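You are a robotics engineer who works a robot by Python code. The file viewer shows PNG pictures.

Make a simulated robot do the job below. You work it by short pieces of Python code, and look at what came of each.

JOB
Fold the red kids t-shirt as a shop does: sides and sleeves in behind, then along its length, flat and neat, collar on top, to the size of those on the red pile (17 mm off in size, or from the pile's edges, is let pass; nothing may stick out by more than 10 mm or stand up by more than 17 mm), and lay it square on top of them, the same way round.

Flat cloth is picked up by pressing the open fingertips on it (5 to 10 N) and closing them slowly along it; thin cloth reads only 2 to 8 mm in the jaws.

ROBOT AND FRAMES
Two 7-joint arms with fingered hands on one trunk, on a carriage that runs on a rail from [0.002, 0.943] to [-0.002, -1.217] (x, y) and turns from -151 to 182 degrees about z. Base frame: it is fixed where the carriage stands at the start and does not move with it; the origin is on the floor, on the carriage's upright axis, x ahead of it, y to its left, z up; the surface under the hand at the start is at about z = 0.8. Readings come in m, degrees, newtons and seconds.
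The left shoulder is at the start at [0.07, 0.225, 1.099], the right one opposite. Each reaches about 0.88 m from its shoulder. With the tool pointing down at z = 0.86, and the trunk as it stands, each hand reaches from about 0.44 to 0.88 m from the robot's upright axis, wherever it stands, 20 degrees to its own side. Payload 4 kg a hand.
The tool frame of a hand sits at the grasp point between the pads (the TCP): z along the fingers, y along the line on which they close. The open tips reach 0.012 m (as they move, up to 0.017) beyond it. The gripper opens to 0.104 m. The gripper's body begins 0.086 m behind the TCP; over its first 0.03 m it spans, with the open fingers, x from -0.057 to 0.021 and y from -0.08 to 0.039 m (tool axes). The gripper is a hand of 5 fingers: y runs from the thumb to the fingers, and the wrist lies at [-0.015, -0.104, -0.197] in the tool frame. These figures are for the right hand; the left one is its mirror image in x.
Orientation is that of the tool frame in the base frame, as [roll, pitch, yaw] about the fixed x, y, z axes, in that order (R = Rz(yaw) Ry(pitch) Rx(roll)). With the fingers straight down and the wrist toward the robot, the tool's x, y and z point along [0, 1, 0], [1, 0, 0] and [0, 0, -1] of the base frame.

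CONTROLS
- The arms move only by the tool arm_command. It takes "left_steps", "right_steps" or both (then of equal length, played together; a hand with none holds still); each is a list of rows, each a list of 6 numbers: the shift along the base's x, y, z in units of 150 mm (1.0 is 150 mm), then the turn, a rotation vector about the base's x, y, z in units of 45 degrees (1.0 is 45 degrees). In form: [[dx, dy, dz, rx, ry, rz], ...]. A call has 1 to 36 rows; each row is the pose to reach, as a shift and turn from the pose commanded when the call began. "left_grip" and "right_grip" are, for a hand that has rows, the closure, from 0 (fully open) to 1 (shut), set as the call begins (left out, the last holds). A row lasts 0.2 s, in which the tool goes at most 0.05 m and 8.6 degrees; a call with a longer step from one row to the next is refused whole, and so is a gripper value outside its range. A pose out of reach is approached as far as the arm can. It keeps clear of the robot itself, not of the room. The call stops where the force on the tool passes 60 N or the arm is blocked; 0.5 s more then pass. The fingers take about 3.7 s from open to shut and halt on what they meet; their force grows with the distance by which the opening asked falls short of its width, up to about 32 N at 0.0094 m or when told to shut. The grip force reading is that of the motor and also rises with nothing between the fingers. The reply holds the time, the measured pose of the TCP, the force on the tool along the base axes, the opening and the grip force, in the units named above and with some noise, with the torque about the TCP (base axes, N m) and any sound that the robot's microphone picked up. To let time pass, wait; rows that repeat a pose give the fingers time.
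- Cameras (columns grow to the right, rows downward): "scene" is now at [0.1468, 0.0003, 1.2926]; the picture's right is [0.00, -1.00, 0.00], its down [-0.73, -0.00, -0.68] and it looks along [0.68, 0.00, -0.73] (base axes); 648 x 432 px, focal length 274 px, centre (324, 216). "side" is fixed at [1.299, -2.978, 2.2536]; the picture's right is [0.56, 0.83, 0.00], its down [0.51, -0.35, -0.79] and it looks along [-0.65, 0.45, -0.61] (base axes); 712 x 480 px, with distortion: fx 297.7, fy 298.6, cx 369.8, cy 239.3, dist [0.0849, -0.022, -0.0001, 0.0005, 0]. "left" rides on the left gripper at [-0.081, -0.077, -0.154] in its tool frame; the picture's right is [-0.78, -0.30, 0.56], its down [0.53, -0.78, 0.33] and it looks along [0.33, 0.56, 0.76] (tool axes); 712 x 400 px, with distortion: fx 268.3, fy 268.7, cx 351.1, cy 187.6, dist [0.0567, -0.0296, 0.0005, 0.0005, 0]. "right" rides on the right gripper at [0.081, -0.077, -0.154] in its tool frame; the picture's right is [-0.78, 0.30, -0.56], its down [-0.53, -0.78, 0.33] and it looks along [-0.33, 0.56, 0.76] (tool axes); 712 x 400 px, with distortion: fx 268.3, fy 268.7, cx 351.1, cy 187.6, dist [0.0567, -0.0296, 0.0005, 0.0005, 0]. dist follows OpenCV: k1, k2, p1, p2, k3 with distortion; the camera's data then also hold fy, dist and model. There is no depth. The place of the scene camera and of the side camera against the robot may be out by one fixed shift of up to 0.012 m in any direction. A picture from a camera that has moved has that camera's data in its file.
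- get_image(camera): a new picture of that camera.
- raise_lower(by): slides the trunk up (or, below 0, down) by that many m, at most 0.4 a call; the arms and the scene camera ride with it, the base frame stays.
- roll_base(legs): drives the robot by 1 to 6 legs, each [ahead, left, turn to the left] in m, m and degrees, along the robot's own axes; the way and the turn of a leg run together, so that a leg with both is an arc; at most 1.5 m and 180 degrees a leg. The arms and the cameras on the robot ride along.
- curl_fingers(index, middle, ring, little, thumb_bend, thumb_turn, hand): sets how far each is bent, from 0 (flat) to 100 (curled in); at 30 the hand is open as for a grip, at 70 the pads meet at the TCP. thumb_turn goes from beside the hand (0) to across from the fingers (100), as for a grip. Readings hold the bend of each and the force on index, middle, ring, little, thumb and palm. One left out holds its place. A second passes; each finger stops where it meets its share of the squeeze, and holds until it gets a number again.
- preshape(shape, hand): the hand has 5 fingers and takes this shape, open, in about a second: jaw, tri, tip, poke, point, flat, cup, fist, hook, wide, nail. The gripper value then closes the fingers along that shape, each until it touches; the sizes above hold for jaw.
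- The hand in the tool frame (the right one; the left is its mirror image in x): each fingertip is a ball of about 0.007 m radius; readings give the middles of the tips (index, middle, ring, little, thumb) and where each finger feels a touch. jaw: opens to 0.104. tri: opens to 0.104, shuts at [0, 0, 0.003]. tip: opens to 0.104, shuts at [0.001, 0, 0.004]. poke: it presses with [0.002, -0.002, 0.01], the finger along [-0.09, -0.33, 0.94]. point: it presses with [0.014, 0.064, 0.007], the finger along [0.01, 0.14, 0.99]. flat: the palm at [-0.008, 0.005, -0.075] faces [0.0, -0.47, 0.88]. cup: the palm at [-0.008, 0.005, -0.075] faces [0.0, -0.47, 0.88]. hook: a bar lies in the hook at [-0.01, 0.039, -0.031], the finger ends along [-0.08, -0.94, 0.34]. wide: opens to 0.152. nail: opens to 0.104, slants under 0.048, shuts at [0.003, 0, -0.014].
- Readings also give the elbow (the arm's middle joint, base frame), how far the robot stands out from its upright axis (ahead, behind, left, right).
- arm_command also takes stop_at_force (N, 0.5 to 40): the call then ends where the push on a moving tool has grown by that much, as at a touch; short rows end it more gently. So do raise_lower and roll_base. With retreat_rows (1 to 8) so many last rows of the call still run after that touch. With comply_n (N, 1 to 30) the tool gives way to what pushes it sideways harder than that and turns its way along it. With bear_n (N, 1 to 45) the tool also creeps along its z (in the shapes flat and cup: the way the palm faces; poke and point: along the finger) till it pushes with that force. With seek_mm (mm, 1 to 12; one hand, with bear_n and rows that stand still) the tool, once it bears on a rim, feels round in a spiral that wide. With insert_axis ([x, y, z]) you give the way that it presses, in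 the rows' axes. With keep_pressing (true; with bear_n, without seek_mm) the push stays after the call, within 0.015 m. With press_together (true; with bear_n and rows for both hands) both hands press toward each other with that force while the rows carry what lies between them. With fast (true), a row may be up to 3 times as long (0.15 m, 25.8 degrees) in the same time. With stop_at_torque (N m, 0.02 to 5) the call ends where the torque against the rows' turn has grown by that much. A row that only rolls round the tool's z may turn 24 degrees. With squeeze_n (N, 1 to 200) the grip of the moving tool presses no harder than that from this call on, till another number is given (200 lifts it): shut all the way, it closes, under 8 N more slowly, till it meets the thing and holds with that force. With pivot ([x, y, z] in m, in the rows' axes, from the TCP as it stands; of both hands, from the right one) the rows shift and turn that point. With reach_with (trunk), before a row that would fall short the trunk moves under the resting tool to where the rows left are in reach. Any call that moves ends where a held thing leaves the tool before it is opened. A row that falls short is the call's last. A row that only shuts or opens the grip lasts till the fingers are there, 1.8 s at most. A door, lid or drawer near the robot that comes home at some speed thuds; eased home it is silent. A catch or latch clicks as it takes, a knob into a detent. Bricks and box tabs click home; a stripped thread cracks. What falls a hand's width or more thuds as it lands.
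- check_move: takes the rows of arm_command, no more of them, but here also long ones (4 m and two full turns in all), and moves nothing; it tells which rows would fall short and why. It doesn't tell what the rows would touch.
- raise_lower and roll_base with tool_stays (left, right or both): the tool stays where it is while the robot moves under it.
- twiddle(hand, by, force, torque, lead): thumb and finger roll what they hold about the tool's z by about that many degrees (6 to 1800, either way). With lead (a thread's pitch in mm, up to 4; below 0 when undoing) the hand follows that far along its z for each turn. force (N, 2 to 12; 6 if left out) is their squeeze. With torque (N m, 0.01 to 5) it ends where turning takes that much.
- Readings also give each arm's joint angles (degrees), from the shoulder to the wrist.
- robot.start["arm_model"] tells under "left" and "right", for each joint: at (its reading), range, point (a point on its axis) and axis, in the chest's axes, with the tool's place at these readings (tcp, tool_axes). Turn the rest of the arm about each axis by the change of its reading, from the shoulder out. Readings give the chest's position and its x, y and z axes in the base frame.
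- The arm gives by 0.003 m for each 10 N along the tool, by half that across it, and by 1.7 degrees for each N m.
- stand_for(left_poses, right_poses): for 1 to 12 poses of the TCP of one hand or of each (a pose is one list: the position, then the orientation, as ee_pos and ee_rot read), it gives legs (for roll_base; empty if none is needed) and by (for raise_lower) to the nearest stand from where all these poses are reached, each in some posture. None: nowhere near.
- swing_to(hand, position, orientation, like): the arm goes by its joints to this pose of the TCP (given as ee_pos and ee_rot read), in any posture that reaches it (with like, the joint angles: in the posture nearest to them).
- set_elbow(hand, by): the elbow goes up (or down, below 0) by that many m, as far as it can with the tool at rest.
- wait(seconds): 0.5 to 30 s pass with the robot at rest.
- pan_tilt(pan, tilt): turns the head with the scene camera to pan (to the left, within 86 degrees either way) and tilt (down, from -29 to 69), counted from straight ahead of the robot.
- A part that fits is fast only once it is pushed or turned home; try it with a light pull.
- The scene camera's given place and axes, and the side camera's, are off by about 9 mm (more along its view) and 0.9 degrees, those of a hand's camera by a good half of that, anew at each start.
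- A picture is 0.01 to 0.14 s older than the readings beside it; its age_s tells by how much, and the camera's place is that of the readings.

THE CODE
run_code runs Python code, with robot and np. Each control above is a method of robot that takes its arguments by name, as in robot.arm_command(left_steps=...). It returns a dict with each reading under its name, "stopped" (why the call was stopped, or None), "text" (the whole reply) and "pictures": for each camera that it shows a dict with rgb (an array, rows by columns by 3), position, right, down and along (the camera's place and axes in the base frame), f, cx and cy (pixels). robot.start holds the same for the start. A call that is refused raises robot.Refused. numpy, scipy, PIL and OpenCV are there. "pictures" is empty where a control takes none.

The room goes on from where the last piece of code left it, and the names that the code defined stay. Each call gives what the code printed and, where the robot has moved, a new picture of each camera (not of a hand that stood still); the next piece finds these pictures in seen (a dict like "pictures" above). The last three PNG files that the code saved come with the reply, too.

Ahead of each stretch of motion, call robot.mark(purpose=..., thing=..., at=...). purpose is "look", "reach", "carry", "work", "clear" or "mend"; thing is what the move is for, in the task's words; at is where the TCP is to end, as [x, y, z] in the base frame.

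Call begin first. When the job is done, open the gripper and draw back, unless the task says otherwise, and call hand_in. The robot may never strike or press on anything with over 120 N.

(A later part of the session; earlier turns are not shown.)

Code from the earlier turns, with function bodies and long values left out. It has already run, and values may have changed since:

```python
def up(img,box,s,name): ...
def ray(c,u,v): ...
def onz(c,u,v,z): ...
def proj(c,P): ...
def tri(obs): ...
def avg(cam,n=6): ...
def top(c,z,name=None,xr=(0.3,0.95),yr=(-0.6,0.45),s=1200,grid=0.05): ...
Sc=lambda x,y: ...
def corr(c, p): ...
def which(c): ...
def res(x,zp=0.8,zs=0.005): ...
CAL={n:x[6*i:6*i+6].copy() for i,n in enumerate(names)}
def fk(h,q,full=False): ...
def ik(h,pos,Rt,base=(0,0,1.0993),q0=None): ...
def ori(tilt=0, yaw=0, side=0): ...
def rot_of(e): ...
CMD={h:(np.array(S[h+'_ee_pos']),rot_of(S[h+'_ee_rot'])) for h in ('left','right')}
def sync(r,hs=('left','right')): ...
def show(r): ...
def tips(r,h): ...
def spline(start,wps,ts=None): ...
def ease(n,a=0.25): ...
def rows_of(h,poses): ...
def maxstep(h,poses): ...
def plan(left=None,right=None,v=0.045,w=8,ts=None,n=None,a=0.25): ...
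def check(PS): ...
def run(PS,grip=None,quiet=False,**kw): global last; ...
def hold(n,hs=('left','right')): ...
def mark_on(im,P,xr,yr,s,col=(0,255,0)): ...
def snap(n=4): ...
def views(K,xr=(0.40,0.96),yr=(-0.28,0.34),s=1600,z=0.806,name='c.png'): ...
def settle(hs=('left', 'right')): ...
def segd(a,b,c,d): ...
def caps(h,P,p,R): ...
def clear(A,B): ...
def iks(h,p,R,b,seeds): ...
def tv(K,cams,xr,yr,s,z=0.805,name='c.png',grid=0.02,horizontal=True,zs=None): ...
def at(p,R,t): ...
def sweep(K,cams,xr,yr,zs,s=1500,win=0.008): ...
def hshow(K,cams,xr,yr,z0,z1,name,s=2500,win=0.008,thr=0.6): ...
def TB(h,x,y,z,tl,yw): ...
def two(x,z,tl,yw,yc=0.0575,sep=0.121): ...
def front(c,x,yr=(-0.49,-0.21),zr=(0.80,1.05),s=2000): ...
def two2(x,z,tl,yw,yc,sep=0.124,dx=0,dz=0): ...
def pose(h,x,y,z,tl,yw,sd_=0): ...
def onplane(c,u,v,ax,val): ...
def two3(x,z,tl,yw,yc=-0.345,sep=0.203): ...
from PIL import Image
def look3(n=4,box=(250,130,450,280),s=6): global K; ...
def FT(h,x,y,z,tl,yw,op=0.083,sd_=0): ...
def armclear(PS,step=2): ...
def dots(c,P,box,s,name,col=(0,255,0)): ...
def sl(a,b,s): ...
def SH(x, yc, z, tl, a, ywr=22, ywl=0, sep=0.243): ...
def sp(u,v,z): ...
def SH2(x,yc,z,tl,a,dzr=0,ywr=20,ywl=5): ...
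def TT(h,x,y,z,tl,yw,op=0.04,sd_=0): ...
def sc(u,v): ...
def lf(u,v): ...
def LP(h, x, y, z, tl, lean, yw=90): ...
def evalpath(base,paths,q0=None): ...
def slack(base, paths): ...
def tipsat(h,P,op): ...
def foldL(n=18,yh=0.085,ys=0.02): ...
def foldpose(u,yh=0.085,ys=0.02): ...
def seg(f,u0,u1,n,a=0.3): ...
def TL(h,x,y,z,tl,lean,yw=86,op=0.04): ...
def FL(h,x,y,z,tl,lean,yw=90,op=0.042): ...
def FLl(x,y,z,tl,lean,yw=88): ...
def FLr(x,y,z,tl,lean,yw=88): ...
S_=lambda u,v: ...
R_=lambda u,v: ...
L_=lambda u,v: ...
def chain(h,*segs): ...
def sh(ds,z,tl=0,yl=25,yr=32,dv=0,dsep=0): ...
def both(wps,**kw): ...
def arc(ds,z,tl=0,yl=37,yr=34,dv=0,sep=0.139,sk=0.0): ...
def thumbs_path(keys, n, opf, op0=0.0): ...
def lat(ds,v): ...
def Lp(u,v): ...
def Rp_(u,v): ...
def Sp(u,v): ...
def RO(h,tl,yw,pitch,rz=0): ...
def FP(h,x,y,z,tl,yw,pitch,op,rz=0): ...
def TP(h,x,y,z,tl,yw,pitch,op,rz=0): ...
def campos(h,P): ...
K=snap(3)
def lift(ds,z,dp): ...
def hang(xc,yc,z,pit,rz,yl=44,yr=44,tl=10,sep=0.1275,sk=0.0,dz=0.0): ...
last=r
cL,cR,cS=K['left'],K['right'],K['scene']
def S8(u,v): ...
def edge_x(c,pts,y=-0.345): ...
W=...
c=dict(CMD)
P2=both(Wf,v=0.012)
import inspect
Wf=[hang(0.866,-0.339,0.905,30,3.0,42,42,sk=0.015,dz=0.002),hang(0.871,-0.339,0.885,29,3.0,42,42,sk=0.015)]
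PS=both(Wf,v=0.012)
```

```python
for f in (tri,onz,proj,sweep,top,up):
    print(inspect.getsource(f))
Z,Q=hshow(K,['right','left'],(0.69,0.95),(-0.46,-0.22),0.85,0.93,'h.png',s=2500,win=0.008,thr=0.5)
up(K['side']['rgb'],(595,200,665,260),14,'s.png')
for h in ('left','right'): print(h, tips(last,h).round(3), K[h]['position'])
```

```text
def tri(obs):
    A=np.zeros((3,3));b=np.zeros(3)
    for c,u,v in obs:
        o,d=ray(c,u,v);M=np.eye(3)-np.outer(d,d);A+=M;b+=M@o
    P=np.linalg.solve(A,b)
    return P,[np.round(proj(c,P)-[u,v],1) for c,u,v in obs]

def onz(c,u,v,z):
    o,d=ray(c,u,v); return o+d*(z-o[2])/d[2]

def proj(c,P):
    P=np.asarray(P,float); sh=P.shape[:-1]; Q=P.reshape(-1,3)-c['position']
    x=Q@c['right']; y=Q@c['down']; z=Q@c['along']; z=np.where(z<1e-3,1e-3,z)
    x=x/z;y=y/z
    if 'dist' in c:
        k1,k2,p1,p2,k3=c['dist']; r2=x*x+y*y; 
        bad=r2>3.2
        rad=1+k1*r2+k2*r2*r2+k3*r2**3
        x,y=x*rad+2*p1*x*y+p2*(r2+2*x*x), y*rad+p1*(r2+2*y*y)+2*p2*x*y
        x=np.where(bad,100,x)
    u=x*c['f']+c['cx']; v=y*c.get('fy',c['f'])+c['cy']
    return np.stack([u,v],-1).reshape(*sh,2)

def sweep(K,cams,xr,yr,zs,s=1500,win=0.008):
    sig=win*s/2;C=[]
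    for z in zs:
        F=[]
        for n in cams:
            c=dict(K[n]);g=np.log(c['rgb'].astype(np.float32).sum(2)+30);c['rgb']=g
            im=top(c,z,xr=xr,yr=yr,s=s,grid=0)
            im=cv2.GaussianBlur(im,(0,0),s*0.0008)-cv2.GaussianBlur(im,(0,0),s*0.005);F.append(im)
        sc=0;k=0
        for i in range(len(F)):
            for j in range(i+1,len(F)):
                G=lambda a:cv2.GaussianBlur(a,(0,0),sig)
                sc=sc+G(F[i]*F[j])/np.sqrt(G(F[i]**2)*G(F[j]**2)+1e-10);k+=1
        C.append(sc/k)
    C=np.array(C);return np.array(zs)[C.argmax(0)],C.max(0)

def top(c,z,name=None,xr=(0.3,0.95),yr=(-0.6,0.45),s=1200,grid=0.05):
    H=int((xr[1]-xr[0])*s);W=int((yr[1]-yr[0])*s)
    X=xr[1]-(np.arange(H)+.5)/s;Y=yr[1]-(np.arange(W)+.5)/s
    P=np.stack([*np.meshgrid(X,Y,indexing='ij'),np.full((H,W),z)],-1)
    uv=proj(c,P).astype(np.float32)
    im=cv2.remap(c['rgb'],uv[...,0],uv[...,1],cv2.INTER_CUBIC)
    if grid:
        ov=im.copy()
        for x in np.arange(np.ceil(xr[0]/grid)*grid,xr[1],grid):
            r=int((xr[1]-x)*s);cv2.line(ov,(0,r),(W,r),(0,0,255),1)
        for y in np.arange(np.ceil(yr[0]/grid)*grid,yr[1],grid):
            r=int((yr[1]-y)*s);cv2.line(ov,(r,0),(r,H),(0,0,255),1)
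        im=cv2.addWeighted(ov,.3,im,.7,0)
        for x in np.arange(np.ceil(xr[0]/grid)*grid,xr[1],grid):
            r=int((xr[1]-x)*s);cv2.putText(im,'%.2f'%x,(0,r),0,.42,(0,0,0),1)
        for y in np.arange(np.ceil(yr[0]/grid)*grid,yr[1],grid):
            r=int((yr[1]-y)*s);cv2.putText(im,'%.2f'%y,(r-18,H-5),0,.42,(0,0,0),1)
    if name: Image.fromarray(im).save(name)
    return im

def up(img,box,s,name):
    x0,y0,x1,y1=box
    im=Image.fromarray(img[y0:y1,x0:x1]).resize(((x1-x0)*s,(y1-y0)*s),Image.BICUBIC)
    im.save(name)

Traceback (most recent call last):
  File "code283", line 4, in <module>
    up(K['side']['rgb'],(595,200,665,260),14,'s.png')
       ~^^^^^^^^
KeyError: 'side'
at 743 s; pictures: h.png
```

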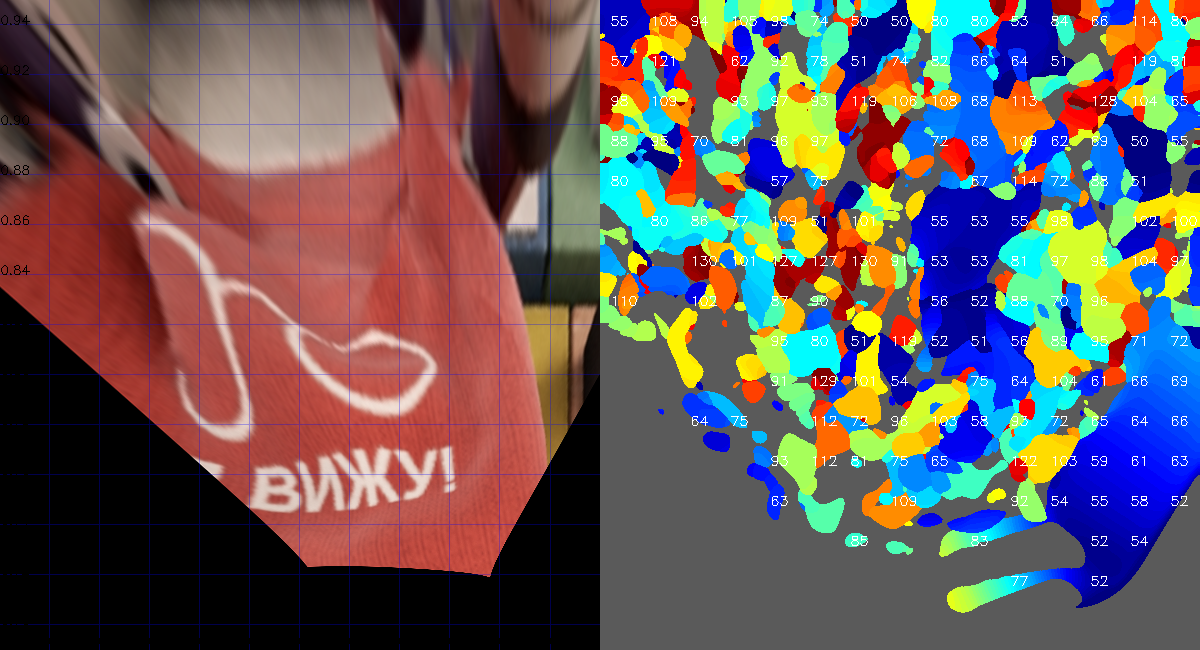

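```python
L,R,S=K['left'],K['right'],K['scene']
def t2(l,r,s=None):
    o=[(L,l[0]/2,l[1]/2),(R,r[0]/2,r[1]/2)]
    P,e=tri(o); print(P.round(4),e,'scene px in a.png',((proj(S,P)+0.5-[260,80])*8).round(0))
t2((920,365),(312,85))
t2((1000,325),(205,5))
t2((820,272),(545,200))
t2((965,102),(588,452))
t2((795,443),(365,60))
for h in ('left','right'): print(h, tips(last,h).round(3), K[h]['position'])
for nm,(u,v) in dict(noseL=(250,505),noseC=(540,510),noseR=(800,497),pileTopC=(540,545),Lmost=(222,470),Rmost=(855,430)).items():
    print(nm,[onz(S,260+u/8-0.5,80+v/8-.5,z).round(3) for z in (0.85,0.865,0.88)])
sd=robot.get_image(camera='side')['pictures']['side']
up(sd['rgb'],(595,200,665,260),14,'s.png')
```

```text
[ 0.7669 -0.3157  0.8846] [array([-4. , -1.2]), array([-4.8,  0.8])] scene px in a.png [432. 386.]
[ 0.7463 -0.32    0.8884] [array([-6.4, -1.3]), array([-7.7,  0.4])] scene px in a.png [441. 409.]
[ 0.8012 -0.3369  0.9022] [array([-5.7, -2.6]), array([-6.7,  2.7])] scene px in a.png [503. 279.]
[ 0.7941 -0.396   0.8908] [array([-6.9, -1.9]), array([-9. ,  4.2])] scene px in a.png [692. 323.]
[ 0.7864 -0.2926  0.8882] [array([4.5, 1.7]), array([ 4.7, -1.5])] scene px in a.png [361. 345.]
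left [[ 0.863 -0.285  0.882]
 [ 0.872 -0.272  0.887]
 [ 0.876 -0.254  0.893]
 [ 0.877 -0.241  0.909]
 [ 0.857 -0.268  0.878]] [ 0.67317237 -0.27588466  0.94429689]
right [[ 0.883 -0.391  0.883]
 [ 0.891 -0.399  0.888]
 [ 0.898 -0.421  0.896]
 [ 0.901 -0.433  0.911]
 [ 0.878 -0.406  0.879]] [ 0.70057635 -0.42005616  0.94288829]
noseL [array([ 0.756, -0.257,  0.85 ]), array([ 0.732, -0.261,  0.865]), array([ 0.707, -0.266,  0.88 ])]
noseC [array([ 0.753, -0.349,  0.85 ]), array([ 0.728, -0.35 ,  0.865]), array([ 0.704, -0.35 ,  0.88 ])]
noseR [array([ 0.76 , -0.431,  0.85 ]), array([ 0.735, -0.428,  0.865]), array([ 0.71 , -0.425,  0.88 ])]
pileTopC [array([ 0.733, -0.349,  0.85 ]), array([ 0.709, -0.35 ,  0.865]), array([ 0.685, -0.351,  0.88 ])]
Lmost [array([ 0.778, -0.245,  0.85 ]), array([ 0.752, -0.25 ,  0.865]), array([ 0.726, -0.255,  0.88 ])]
Rmost [array([ 0.801, -0.451,  0.85 ]), array([ 0.774, -0.448,  0.865]), array([ 0.748, -0.444,  0.88 ])]
at 743 s; pictures: s.png
```

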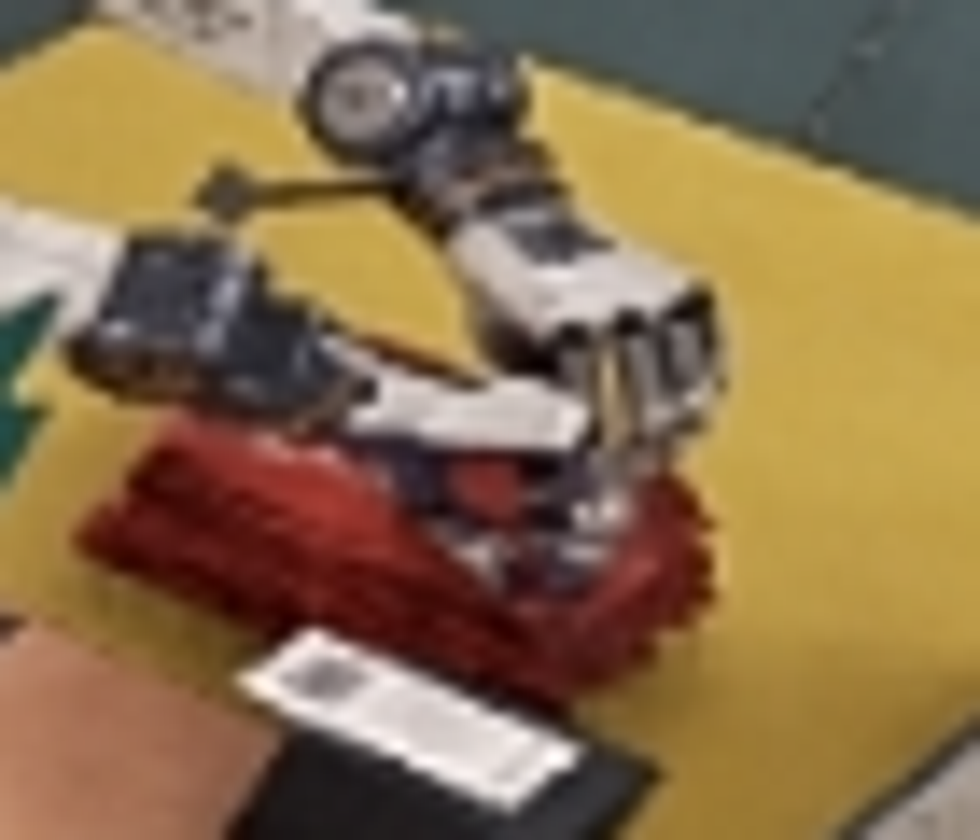

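```python
for z in (0.865,0.875,0.885):
    print(z,[onz(L,u/2,v/2,z).round(3)[:2].tolist() for u,v in [(1375,0),(1330,215),(1260,400),(1180,620),(1110,800)]])
for z in (0.84,0.848,0.857):
    print('pile',z,[onz(L,u/2,v/2,z).round(3)[:2].tolist() for u,v in [(1424,420),(1340,630),(1265,800)]])
print('left bulge',[[onz(L,u/2,v/2,z).round(3)[:2].tolist() for u,v in [(690,520),(735,650),(790,730),(900,745),(910,800)]] for z in (0.865,0.88)])
print('right bulge',[[onz(R,u/2,v/2,z).round(3)[:2].tolist() for u,v in [(715,540),(690,610),(620,720),(550,800)]] for z in (0.865,0.88,0.89)])
```

```text
0.865 [[0.722, -0.39], [0.721, -0.348], [0.722, -0.319], [0.723, -0.288], [0.724, -0.265]]
0.875 [[0.716, -0.376], [0.715, -0.339], [0.716, -0.313], [0.717, -0.286], [0.717, -0.267]]
0.885 [[0.71, -0.361], [0.709, -0.33], [0.71, -0.308], [0.71, -0.285], [0.711, -0.268]]
pile 0.84 [[0.718, -0.329], [0.72, -0.298], [0.722, -0.273]]
pile 0.848 [[0.714, -0.325], [0.717, -0.296], [0.719, -0.273]]
pile 0.857 [[0.71, -0.32], [0.713, -0.294], [0.714, -0.274]]
left bulge [[[0.9, -0.257], [0.818, -0.238], [0.782, -0.238], [0.754, -0.252], [0.749, -0.247]], [[0.857, -0.26], [0.79, -0.245], [0.762, -0.245], [0.739, -0.257], [0.734, -0.253]]]
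right bulge [[[0.929, -0.423], [0.877, -0.439], [0.819, -0.447], [0.792, -0.447]], [[0.885, -0.423], [0.843, -0.435], [0.796, -0.442], [0.774, -0.442]], [[0.855, -0.422], [0.82, -0.433], [0.781, -0.438], [0.762, -0.439]]]
at 743 s; pictures: none, as the robot has not moved
```

```python
Wr=[hang(0.870,-0.339,0.8875,29,3.0,42,42,sk=0.015,sep=0.147),hang(0.869,-0.339,0.892,29,3.0,42,42,sk=0.015,sep=0.172)]
PS1=both(Wr,n=8,a=0.15)
c=dict(CMD)
for h in PS1: CMD[h]=PS1[h][-1]
Wl=[hang(0.862,-0.339,0.915,27,3.0,41,41,sk=0.012,sep=0.195),hang(0.835,-0.339,0.955,19,2.5,36,36,sk=0.005,sep=0.20),hang(0.815,-0.339,0.972,13,2.0,32,32,sep=0.19)]
PS2=both(Wl,v=0.022,w=5)
CMD.update(c)
PS={h:PS1[h]+PS2[h] for h in PS1}
for k,P in enumerate(PS['left']):
    op=min(0.045,0.028*0.2*(k+1))
    print(k,P[0].round(3),tipsat('left',P,op)[[0,3]].round(3).tolist(),tipsat('right',PS['right'][k],op)[[0,3]].round(3).tolist())
print([campos(h,PS[h][-1]) for h in PS])
check(PS)
```

```text
0 [ 0.86  -0.274  0.885] [[0.865, -0.286, 0.886], [0.855, -0.267, 0.878]] [[0.886, -0.392, 0.886], [0.878, -0.411, 0.878]]
1 [ 0.859 -0.271  0.886] [[0.867, -0.284, 0.888], [0.853, -0.263, 0.877]] [[0.887, -0.393, 0.888], [0.876, -0.416, 0.877]]
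2 [ 0.859 -0.268  0.887] [[0.868, -0.283, 0.89], [0.851, -0.258, 0.876]] [[0.889, -0.394, 0.89], [0.875, -0.421, 0.876]]
3 [ 0.858 -0.264  0.888] [[0.869, -0.282, 0.893], [0.849, -0.253, 0.876]] [[0.89, -0.395, 0.893], [0.873, -0.426, 0.876]]
4 [ 0.858 -0.261  0.889] [[0.87, -0.28, 0.895], [0.847, -0.248, 0.875]] [[0.891, -0.397, 0.895], [0.871, -0.431, 0.875]]
5 [ 0.858 -0.258  0.89 ] [[0.871, -0.279, 0.898], [0.845, -0.243, 0.875]] [[0.893, -0.398, 0.898], [0.87, -0.436, 0.875]]
6 [ 0.857 -0.255  0.891] [[0.873, -0.277, 0.9], [0.843, -0.238, 0.875]] [[0.894, -0.399, 0.9], [0.868, -0.441, 0.875]]
7 [ 0.857 -0.254  0.892] [[0.874, -0.278, 0.902], [0.841, -0.235, 0.874]] [[0.895, -0.399, 0.902], [0.867, -0.445, 0.874]]
8 [ 0.855 -0.249  0.9  ] [[0.873, -0.273, 0.91], [0.839, -0.23, 0.882]] [[0.894, -0.404, 0.91], [0.865, -0.45, 0.882]]
9 [ 0.85  -0.242  0.917] [[0.868, -0.265, 0.927], [0.833, -0.223, 0.899]] [[0.887, -0.411, 0.927], [0.857, -0.456, 0.9]]
10 [ 0.842 -0.24   0.934] [[0.861, -0.263, 0.943], [0.824, -0.222, 0.917]] [[0.877, -0.413, 0.944], [0.844, -0.457, 0.918]]
11 [ 0.832 -0.239  0.949] [[0.852, -0.262, 0.958], [0.812, -0.222, 0.933]] [[0.865, -0.415, 0.959], [0.829, -0.457, 0.934]]
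12 [ 0.823 -0.24   0.961] [[0.845, -0.261, 0.969], [0.802, -0.224, 0.946]] [[0.854, -0.415, 0.969], [0.815, -0.456, 0.946]]
13 [ 0.815 -0.242  0.969] [[0.837, -0.263, 0.976], [0.793, -0.227, 0.955]] [[0.844, -0.413, 0.976], [0.802, -0.452, 0.955]]
14 [ 0.812 -0.244  0.972] [[0.834, -0.265, 0.978], [0.789, -0.229, 0.958]] [[0.84, -0.412, 0.978], [0.796, -0.45, 0.958]]
[array([ 0.6545927 , -0.26388939,  1.07752186]), array([ 0.6602229 , -0.42511709,  1.07752186])]
15 rows: every row is in reach
left fingertips at the last pose, as now bent (base frame): [[0.815, -0.253, 0.968], [0.823, -0.238, 0.97], [0.826, -0.219, 0.974], [0.829, -0.206, 0.988], [0.806, -0.238, 0.966]]
right fingertips at the last pose, as now bent (base frame): [[0.821, -0.424, 0.969], [0.829, -0.433, 0.971], [0.833, -0.457, 0.975], [0.838, -0.47, 0.989], [0.812, -0.437, 0.965]]
at 743 s; pictures: scene, side
```

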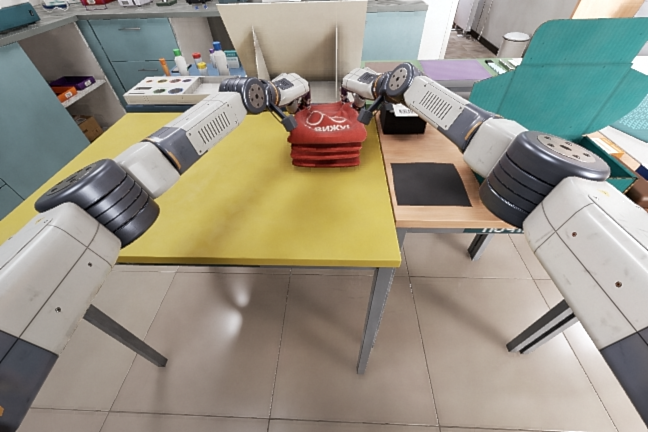

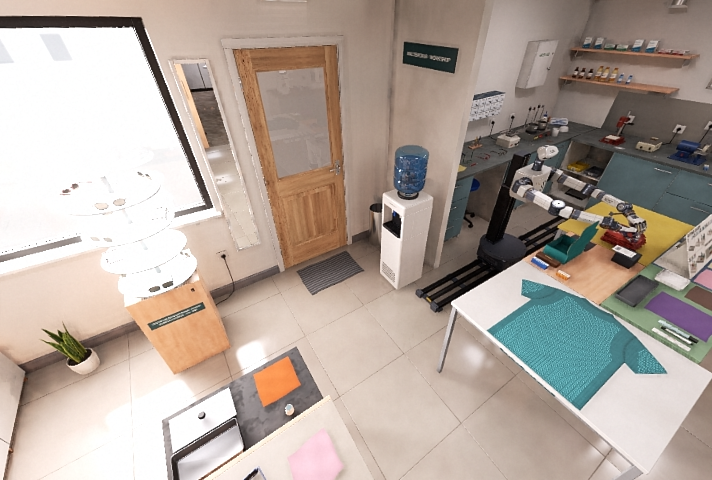

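```python
robot.mark(purpose="clear",thing="folded red t-shirt on the pile",at=[0.812,-0.244,0.972])
r=run(PS1,grip=0.57)
look3(4,(260,80,400,185),8)
```

```text
t 745.8 stopped None base [0.0003, -0.3698, 2.1] chest z 1.0317
left [0.8576, -0.253, 0.8919] [147.4, -18.9, 55.0] F [0.5, 0.1, 0.2] w 0.0453 gf 0.1 ff [0.1, 0.1, 0.0, 0.1, 0.0, 0.0] q [79, 17, -68, 45, 81, -25, -32]
right [0.8803, -0.4243, 0.8919] [147.7, 19.0, 131.4] F [0.8, -0.5, 0.0] w 0.0459 gf 0.1 ff [0.1, 0.0, 0.1, 0.0, 0.0, 0.0] q [84, 11, -76, 31, 108, -25, -55]
  > left joints allow a turn about the tool's z of: [0.0, 0.0]
  > right joints allow a turn about the tool's z of: [0.0, 0.0]
at 746 s; pictures: scene, right, left, side, a.png, l.png, r.png
```

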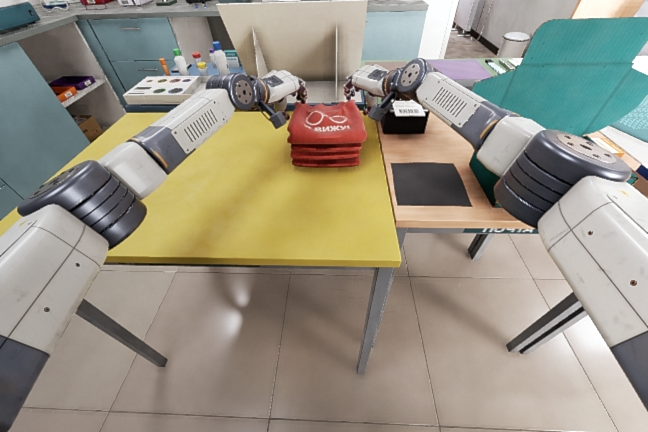

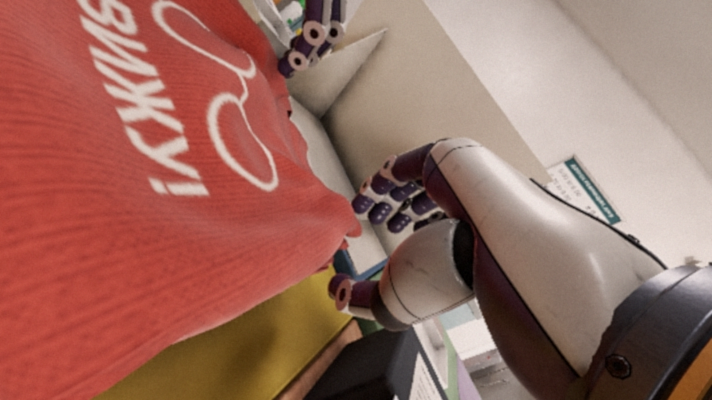

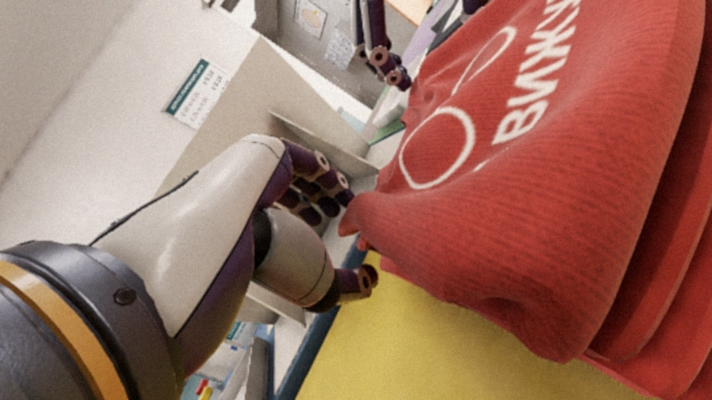

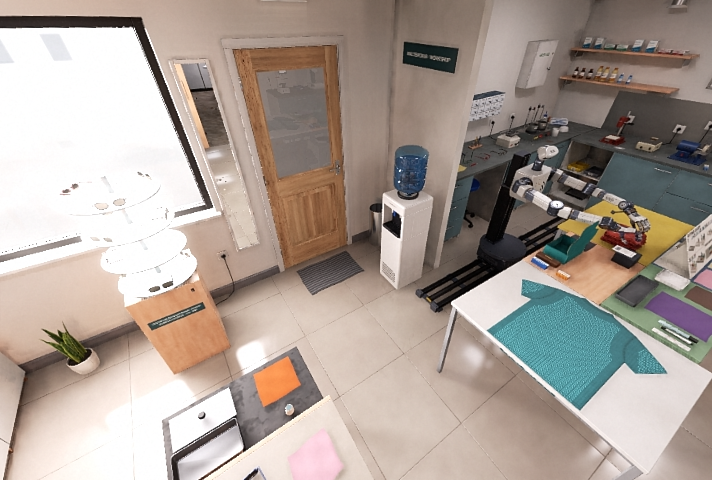

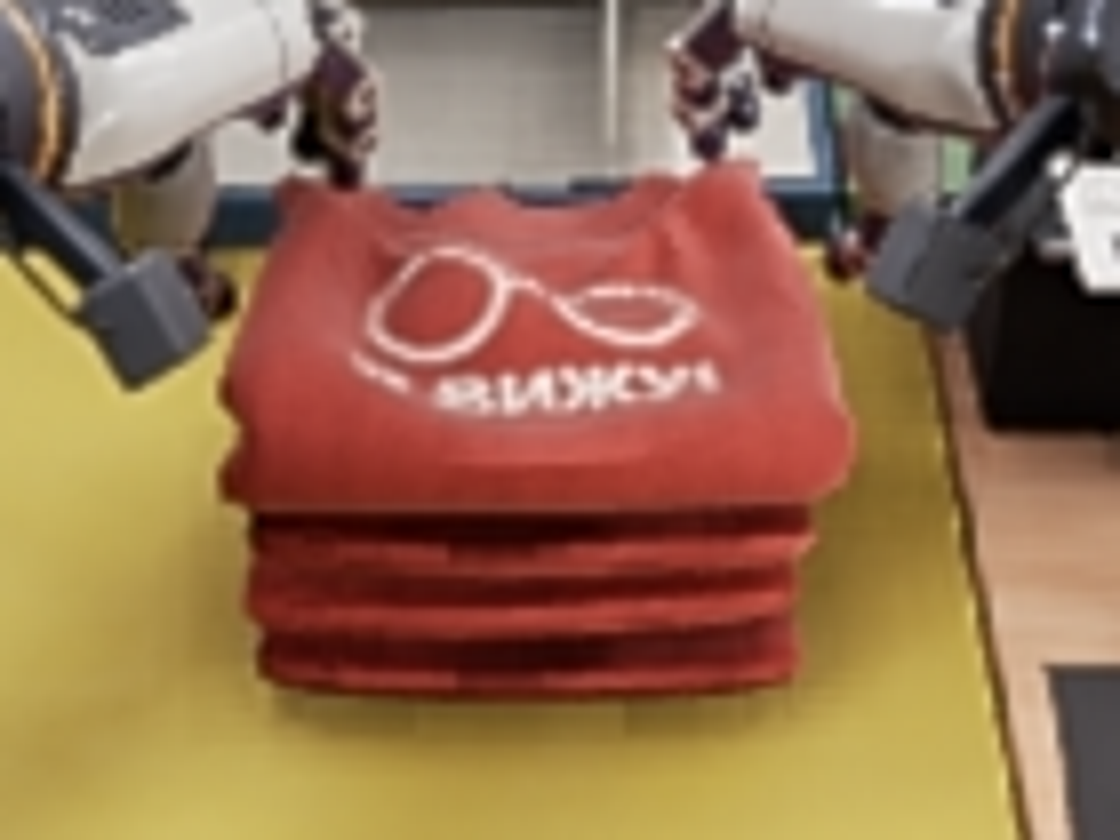

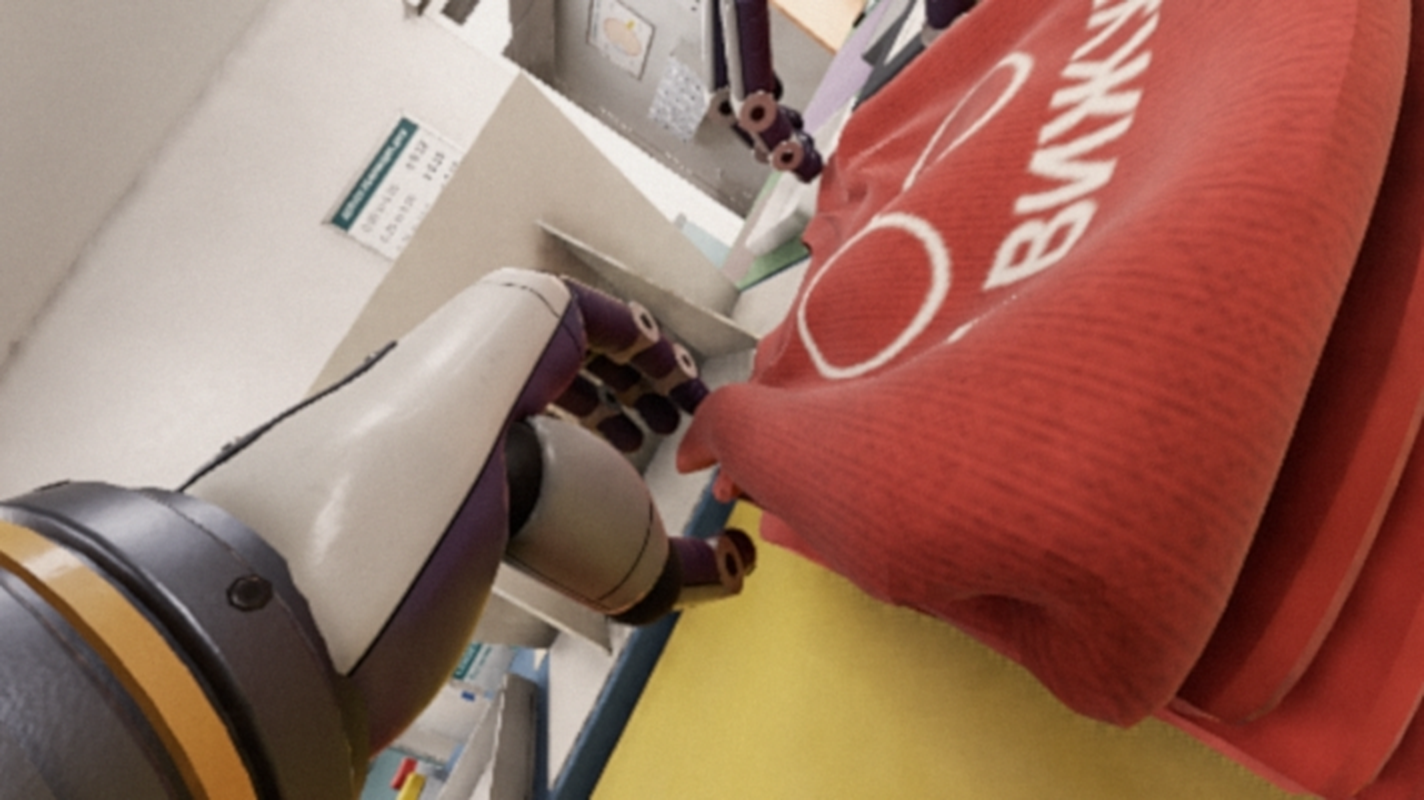

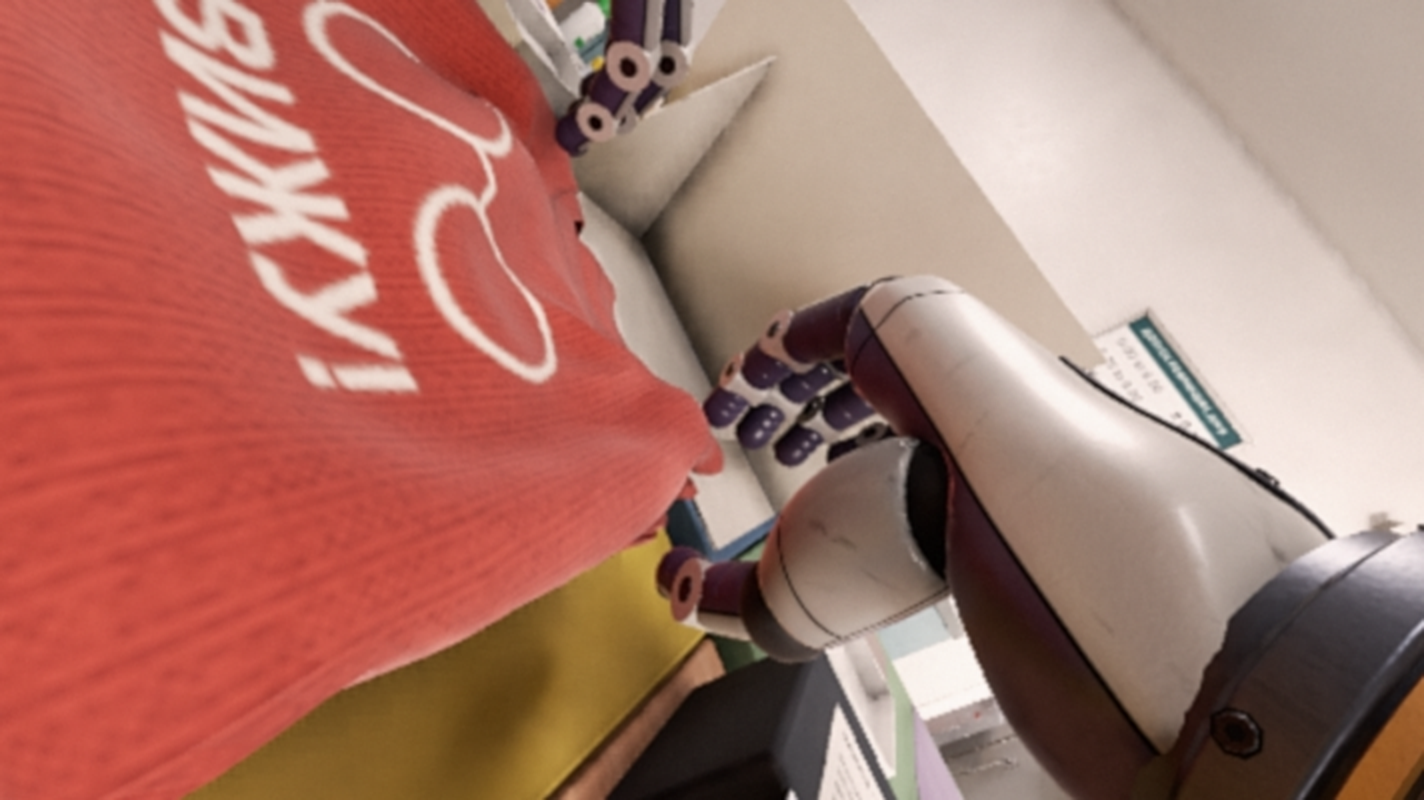

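```python
r=run(PS2)
look3(6,(260,80,400,185),8)
Z,Q=hshow(K,['right','left'],(0.69,0.95),(-0.46,-0.22),0.85,0.925,'h.png',s=3000,win=0.008,thr=0.5)
```

```text
t 747.6 stopped None base [0.0003, -0.3698, 2.1] chest z 1.033
left [0.8119, -0.2432, 0.9717] [158.8, -6.8, 60.9] F [0.3, 0.1, 0.1] w 0.0453 gf 0.1 ff [0.1, 0.0, 0.0, 0.0, 0.0, 0.1] q [91, 21, -73, 53, 75, -46, -2]
right [0.8175, -0.4336, 0.9719] [158.6, 6.9, 123.2] F [1.0, -0.8, 0.1] w 0.0459 gf 0.0 ff [0.1, 0.1, 0.1, 0.0, 0.0, 0.0] q [102, 21, -100, 53, 96, -34, 0]
  > left joints allow a turn about the tool's z of: [30.0, -100.0]
  > right joints allow a turn about the tool's z of: [0.0, -30.0]
at 748 s; pictures: scene, right, left, side, l.png, r.png, h.png
```

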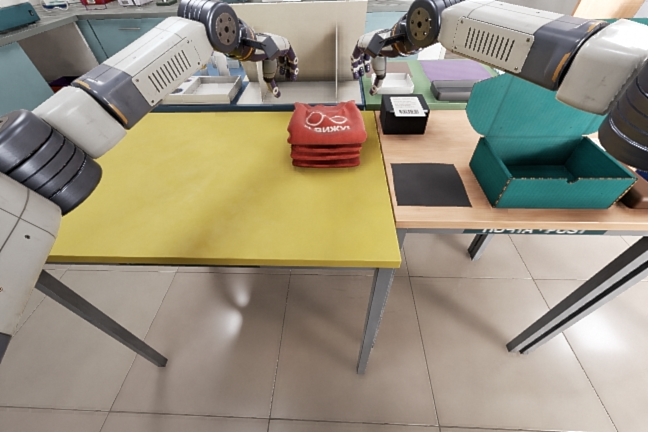

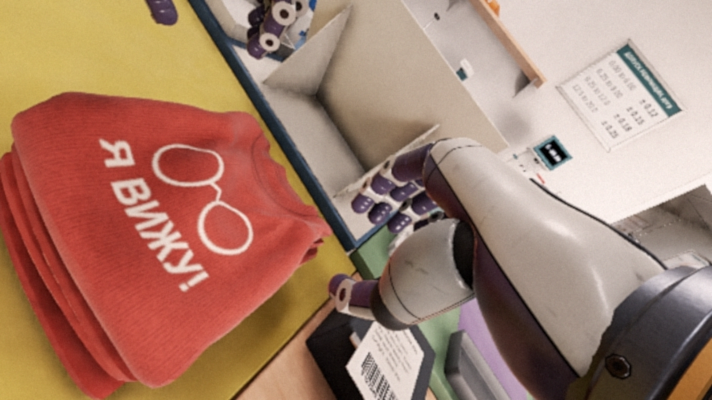

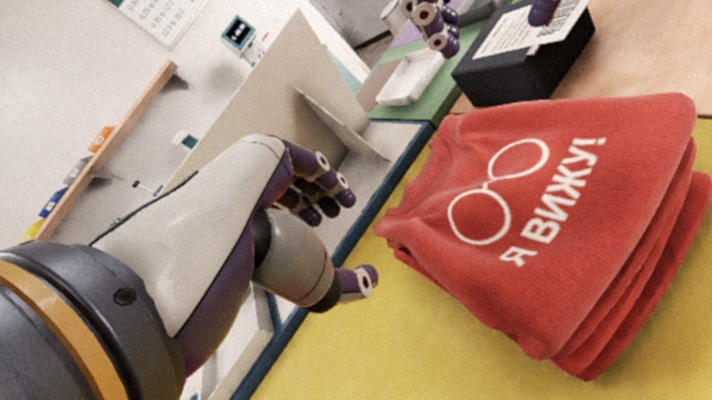

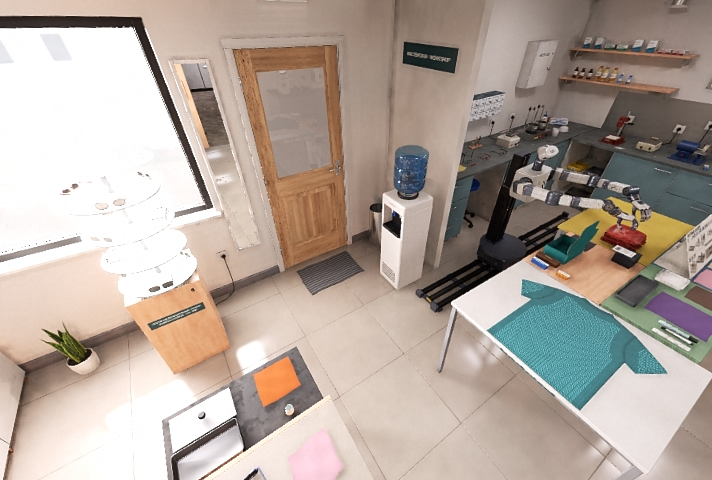

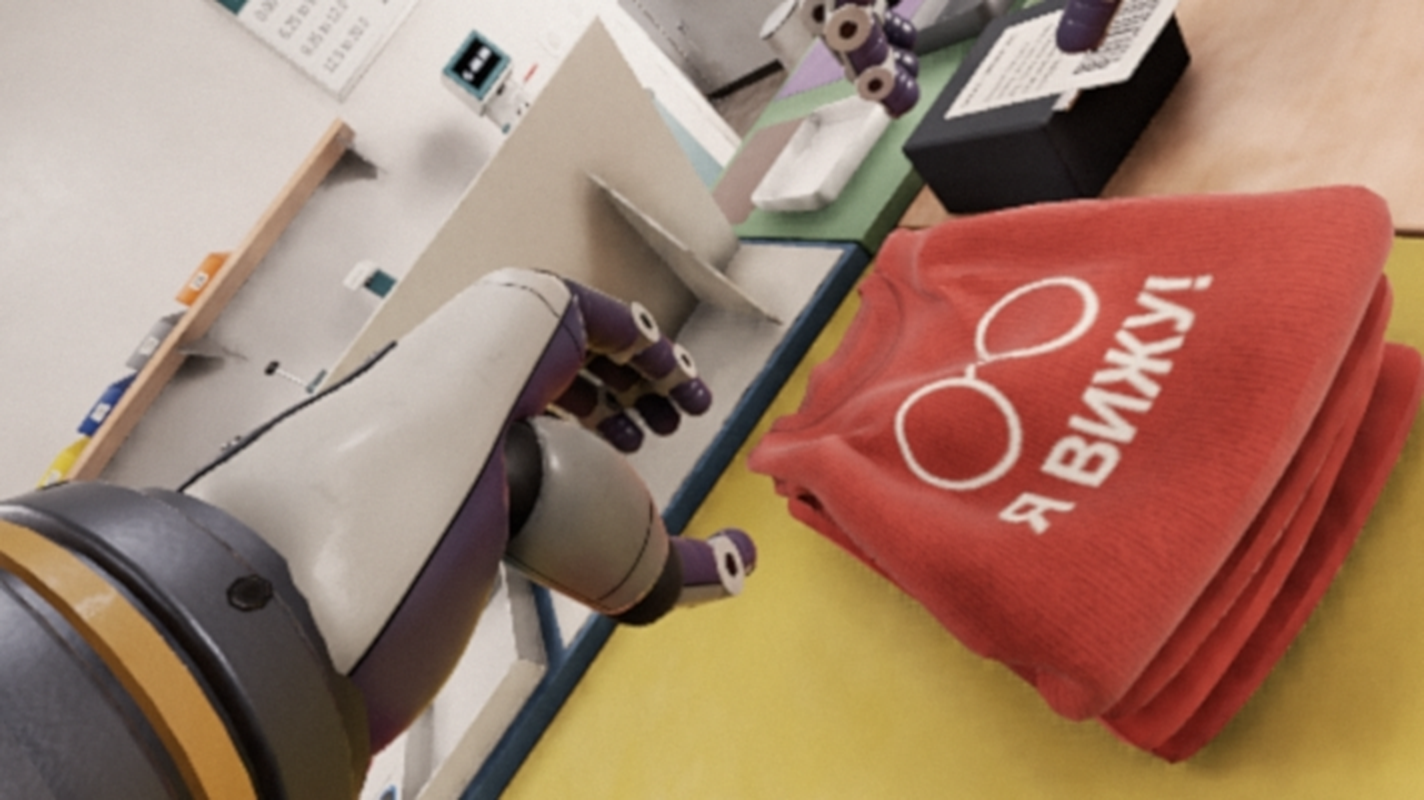

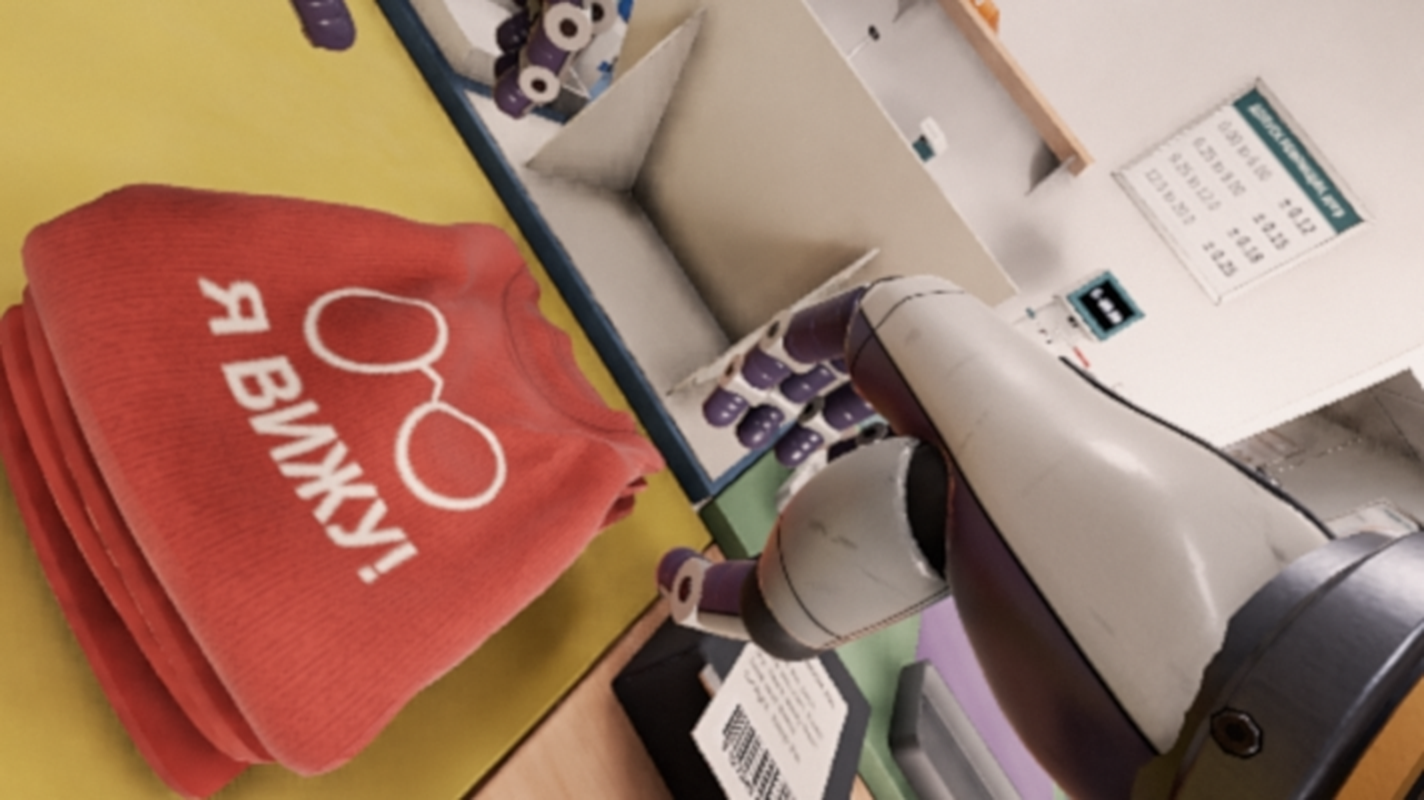

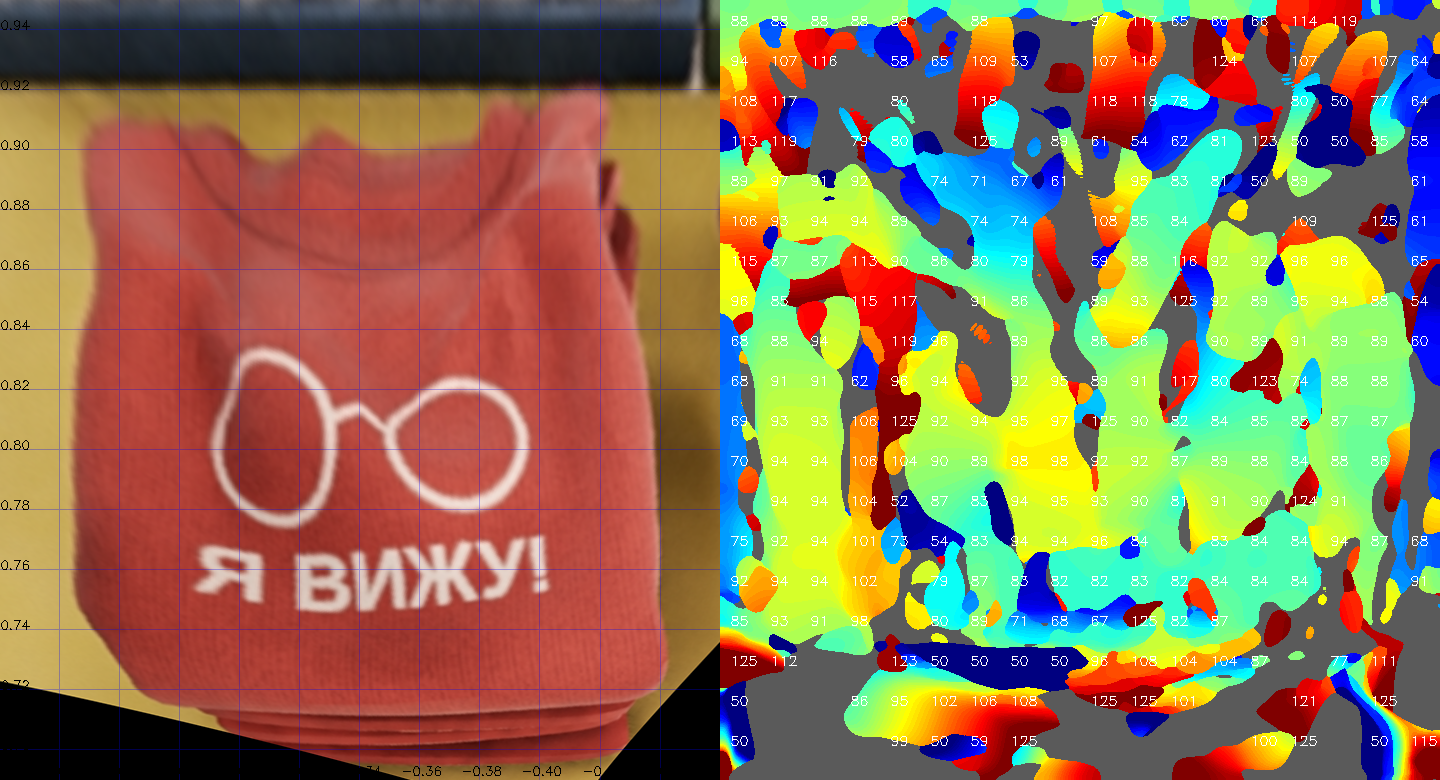

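```python
L,R,S=K['left'],K['right'],K['scene']
tv(K,['left','right','scene'],(0.69,0.95),(-0.46,-0.22),2600,z=0.884,name='c.png')
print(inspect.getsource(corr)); print(CAL); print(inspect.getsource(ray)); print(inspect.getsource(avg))
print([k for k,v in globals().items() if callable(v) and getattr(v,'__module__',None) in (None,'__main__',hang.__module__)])
```

```text
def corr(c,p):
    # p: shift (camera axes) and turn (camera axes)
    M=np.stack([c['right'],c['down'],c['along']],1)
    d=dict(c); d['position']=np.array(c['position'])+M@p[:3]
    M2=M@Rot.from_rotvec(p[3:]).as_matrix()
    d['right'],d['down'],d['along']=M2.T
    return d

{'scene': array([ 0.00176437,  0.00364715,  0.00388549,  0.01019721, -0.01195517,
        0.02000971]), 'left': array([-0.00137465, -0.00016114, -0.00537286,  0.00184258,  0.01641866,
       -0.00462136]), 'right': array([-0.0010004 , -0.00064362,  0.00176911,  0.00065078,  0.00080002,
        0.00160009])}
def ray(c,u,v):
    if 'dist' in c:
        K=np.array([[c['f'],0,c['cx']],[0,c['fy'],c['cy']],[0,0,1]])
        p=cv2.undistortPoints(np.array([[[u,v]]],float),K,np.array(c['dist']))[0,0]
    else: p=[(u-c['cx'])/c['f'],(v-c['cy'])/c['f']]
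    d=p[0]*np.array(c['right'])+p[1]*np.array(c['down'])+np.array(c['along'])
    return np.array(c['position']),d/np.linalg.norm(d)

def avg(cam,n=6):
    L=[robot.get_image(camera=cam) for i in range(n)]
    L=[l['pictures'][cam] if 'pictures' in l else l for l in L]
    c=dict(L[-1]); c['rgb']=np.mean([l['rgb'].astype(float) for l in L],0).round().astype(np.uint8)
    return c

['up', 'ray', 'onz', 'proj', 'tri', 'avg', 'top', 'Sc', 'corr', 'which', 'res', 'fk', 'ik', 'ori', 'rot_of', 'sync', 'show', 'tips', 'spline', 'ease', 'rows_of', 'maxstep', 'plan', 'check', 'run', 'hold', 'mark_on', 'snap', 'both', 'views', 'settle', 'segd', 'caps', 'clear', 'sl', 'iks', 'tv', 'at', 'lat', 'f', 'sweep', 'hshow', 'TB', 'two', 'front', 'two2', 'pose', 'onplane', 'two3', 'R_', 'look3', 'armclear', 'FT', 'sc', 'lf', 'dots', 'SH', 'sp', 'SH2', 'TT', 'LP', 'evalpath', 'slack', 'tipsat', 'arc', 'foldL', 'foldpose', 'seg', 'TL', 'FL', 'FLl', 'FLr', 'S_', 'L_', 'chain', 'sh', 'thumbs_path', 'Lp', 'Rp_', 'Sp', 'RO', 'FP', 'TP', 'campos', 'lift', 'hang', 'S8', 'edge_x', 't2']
at 748 s; pictures: c.png
```

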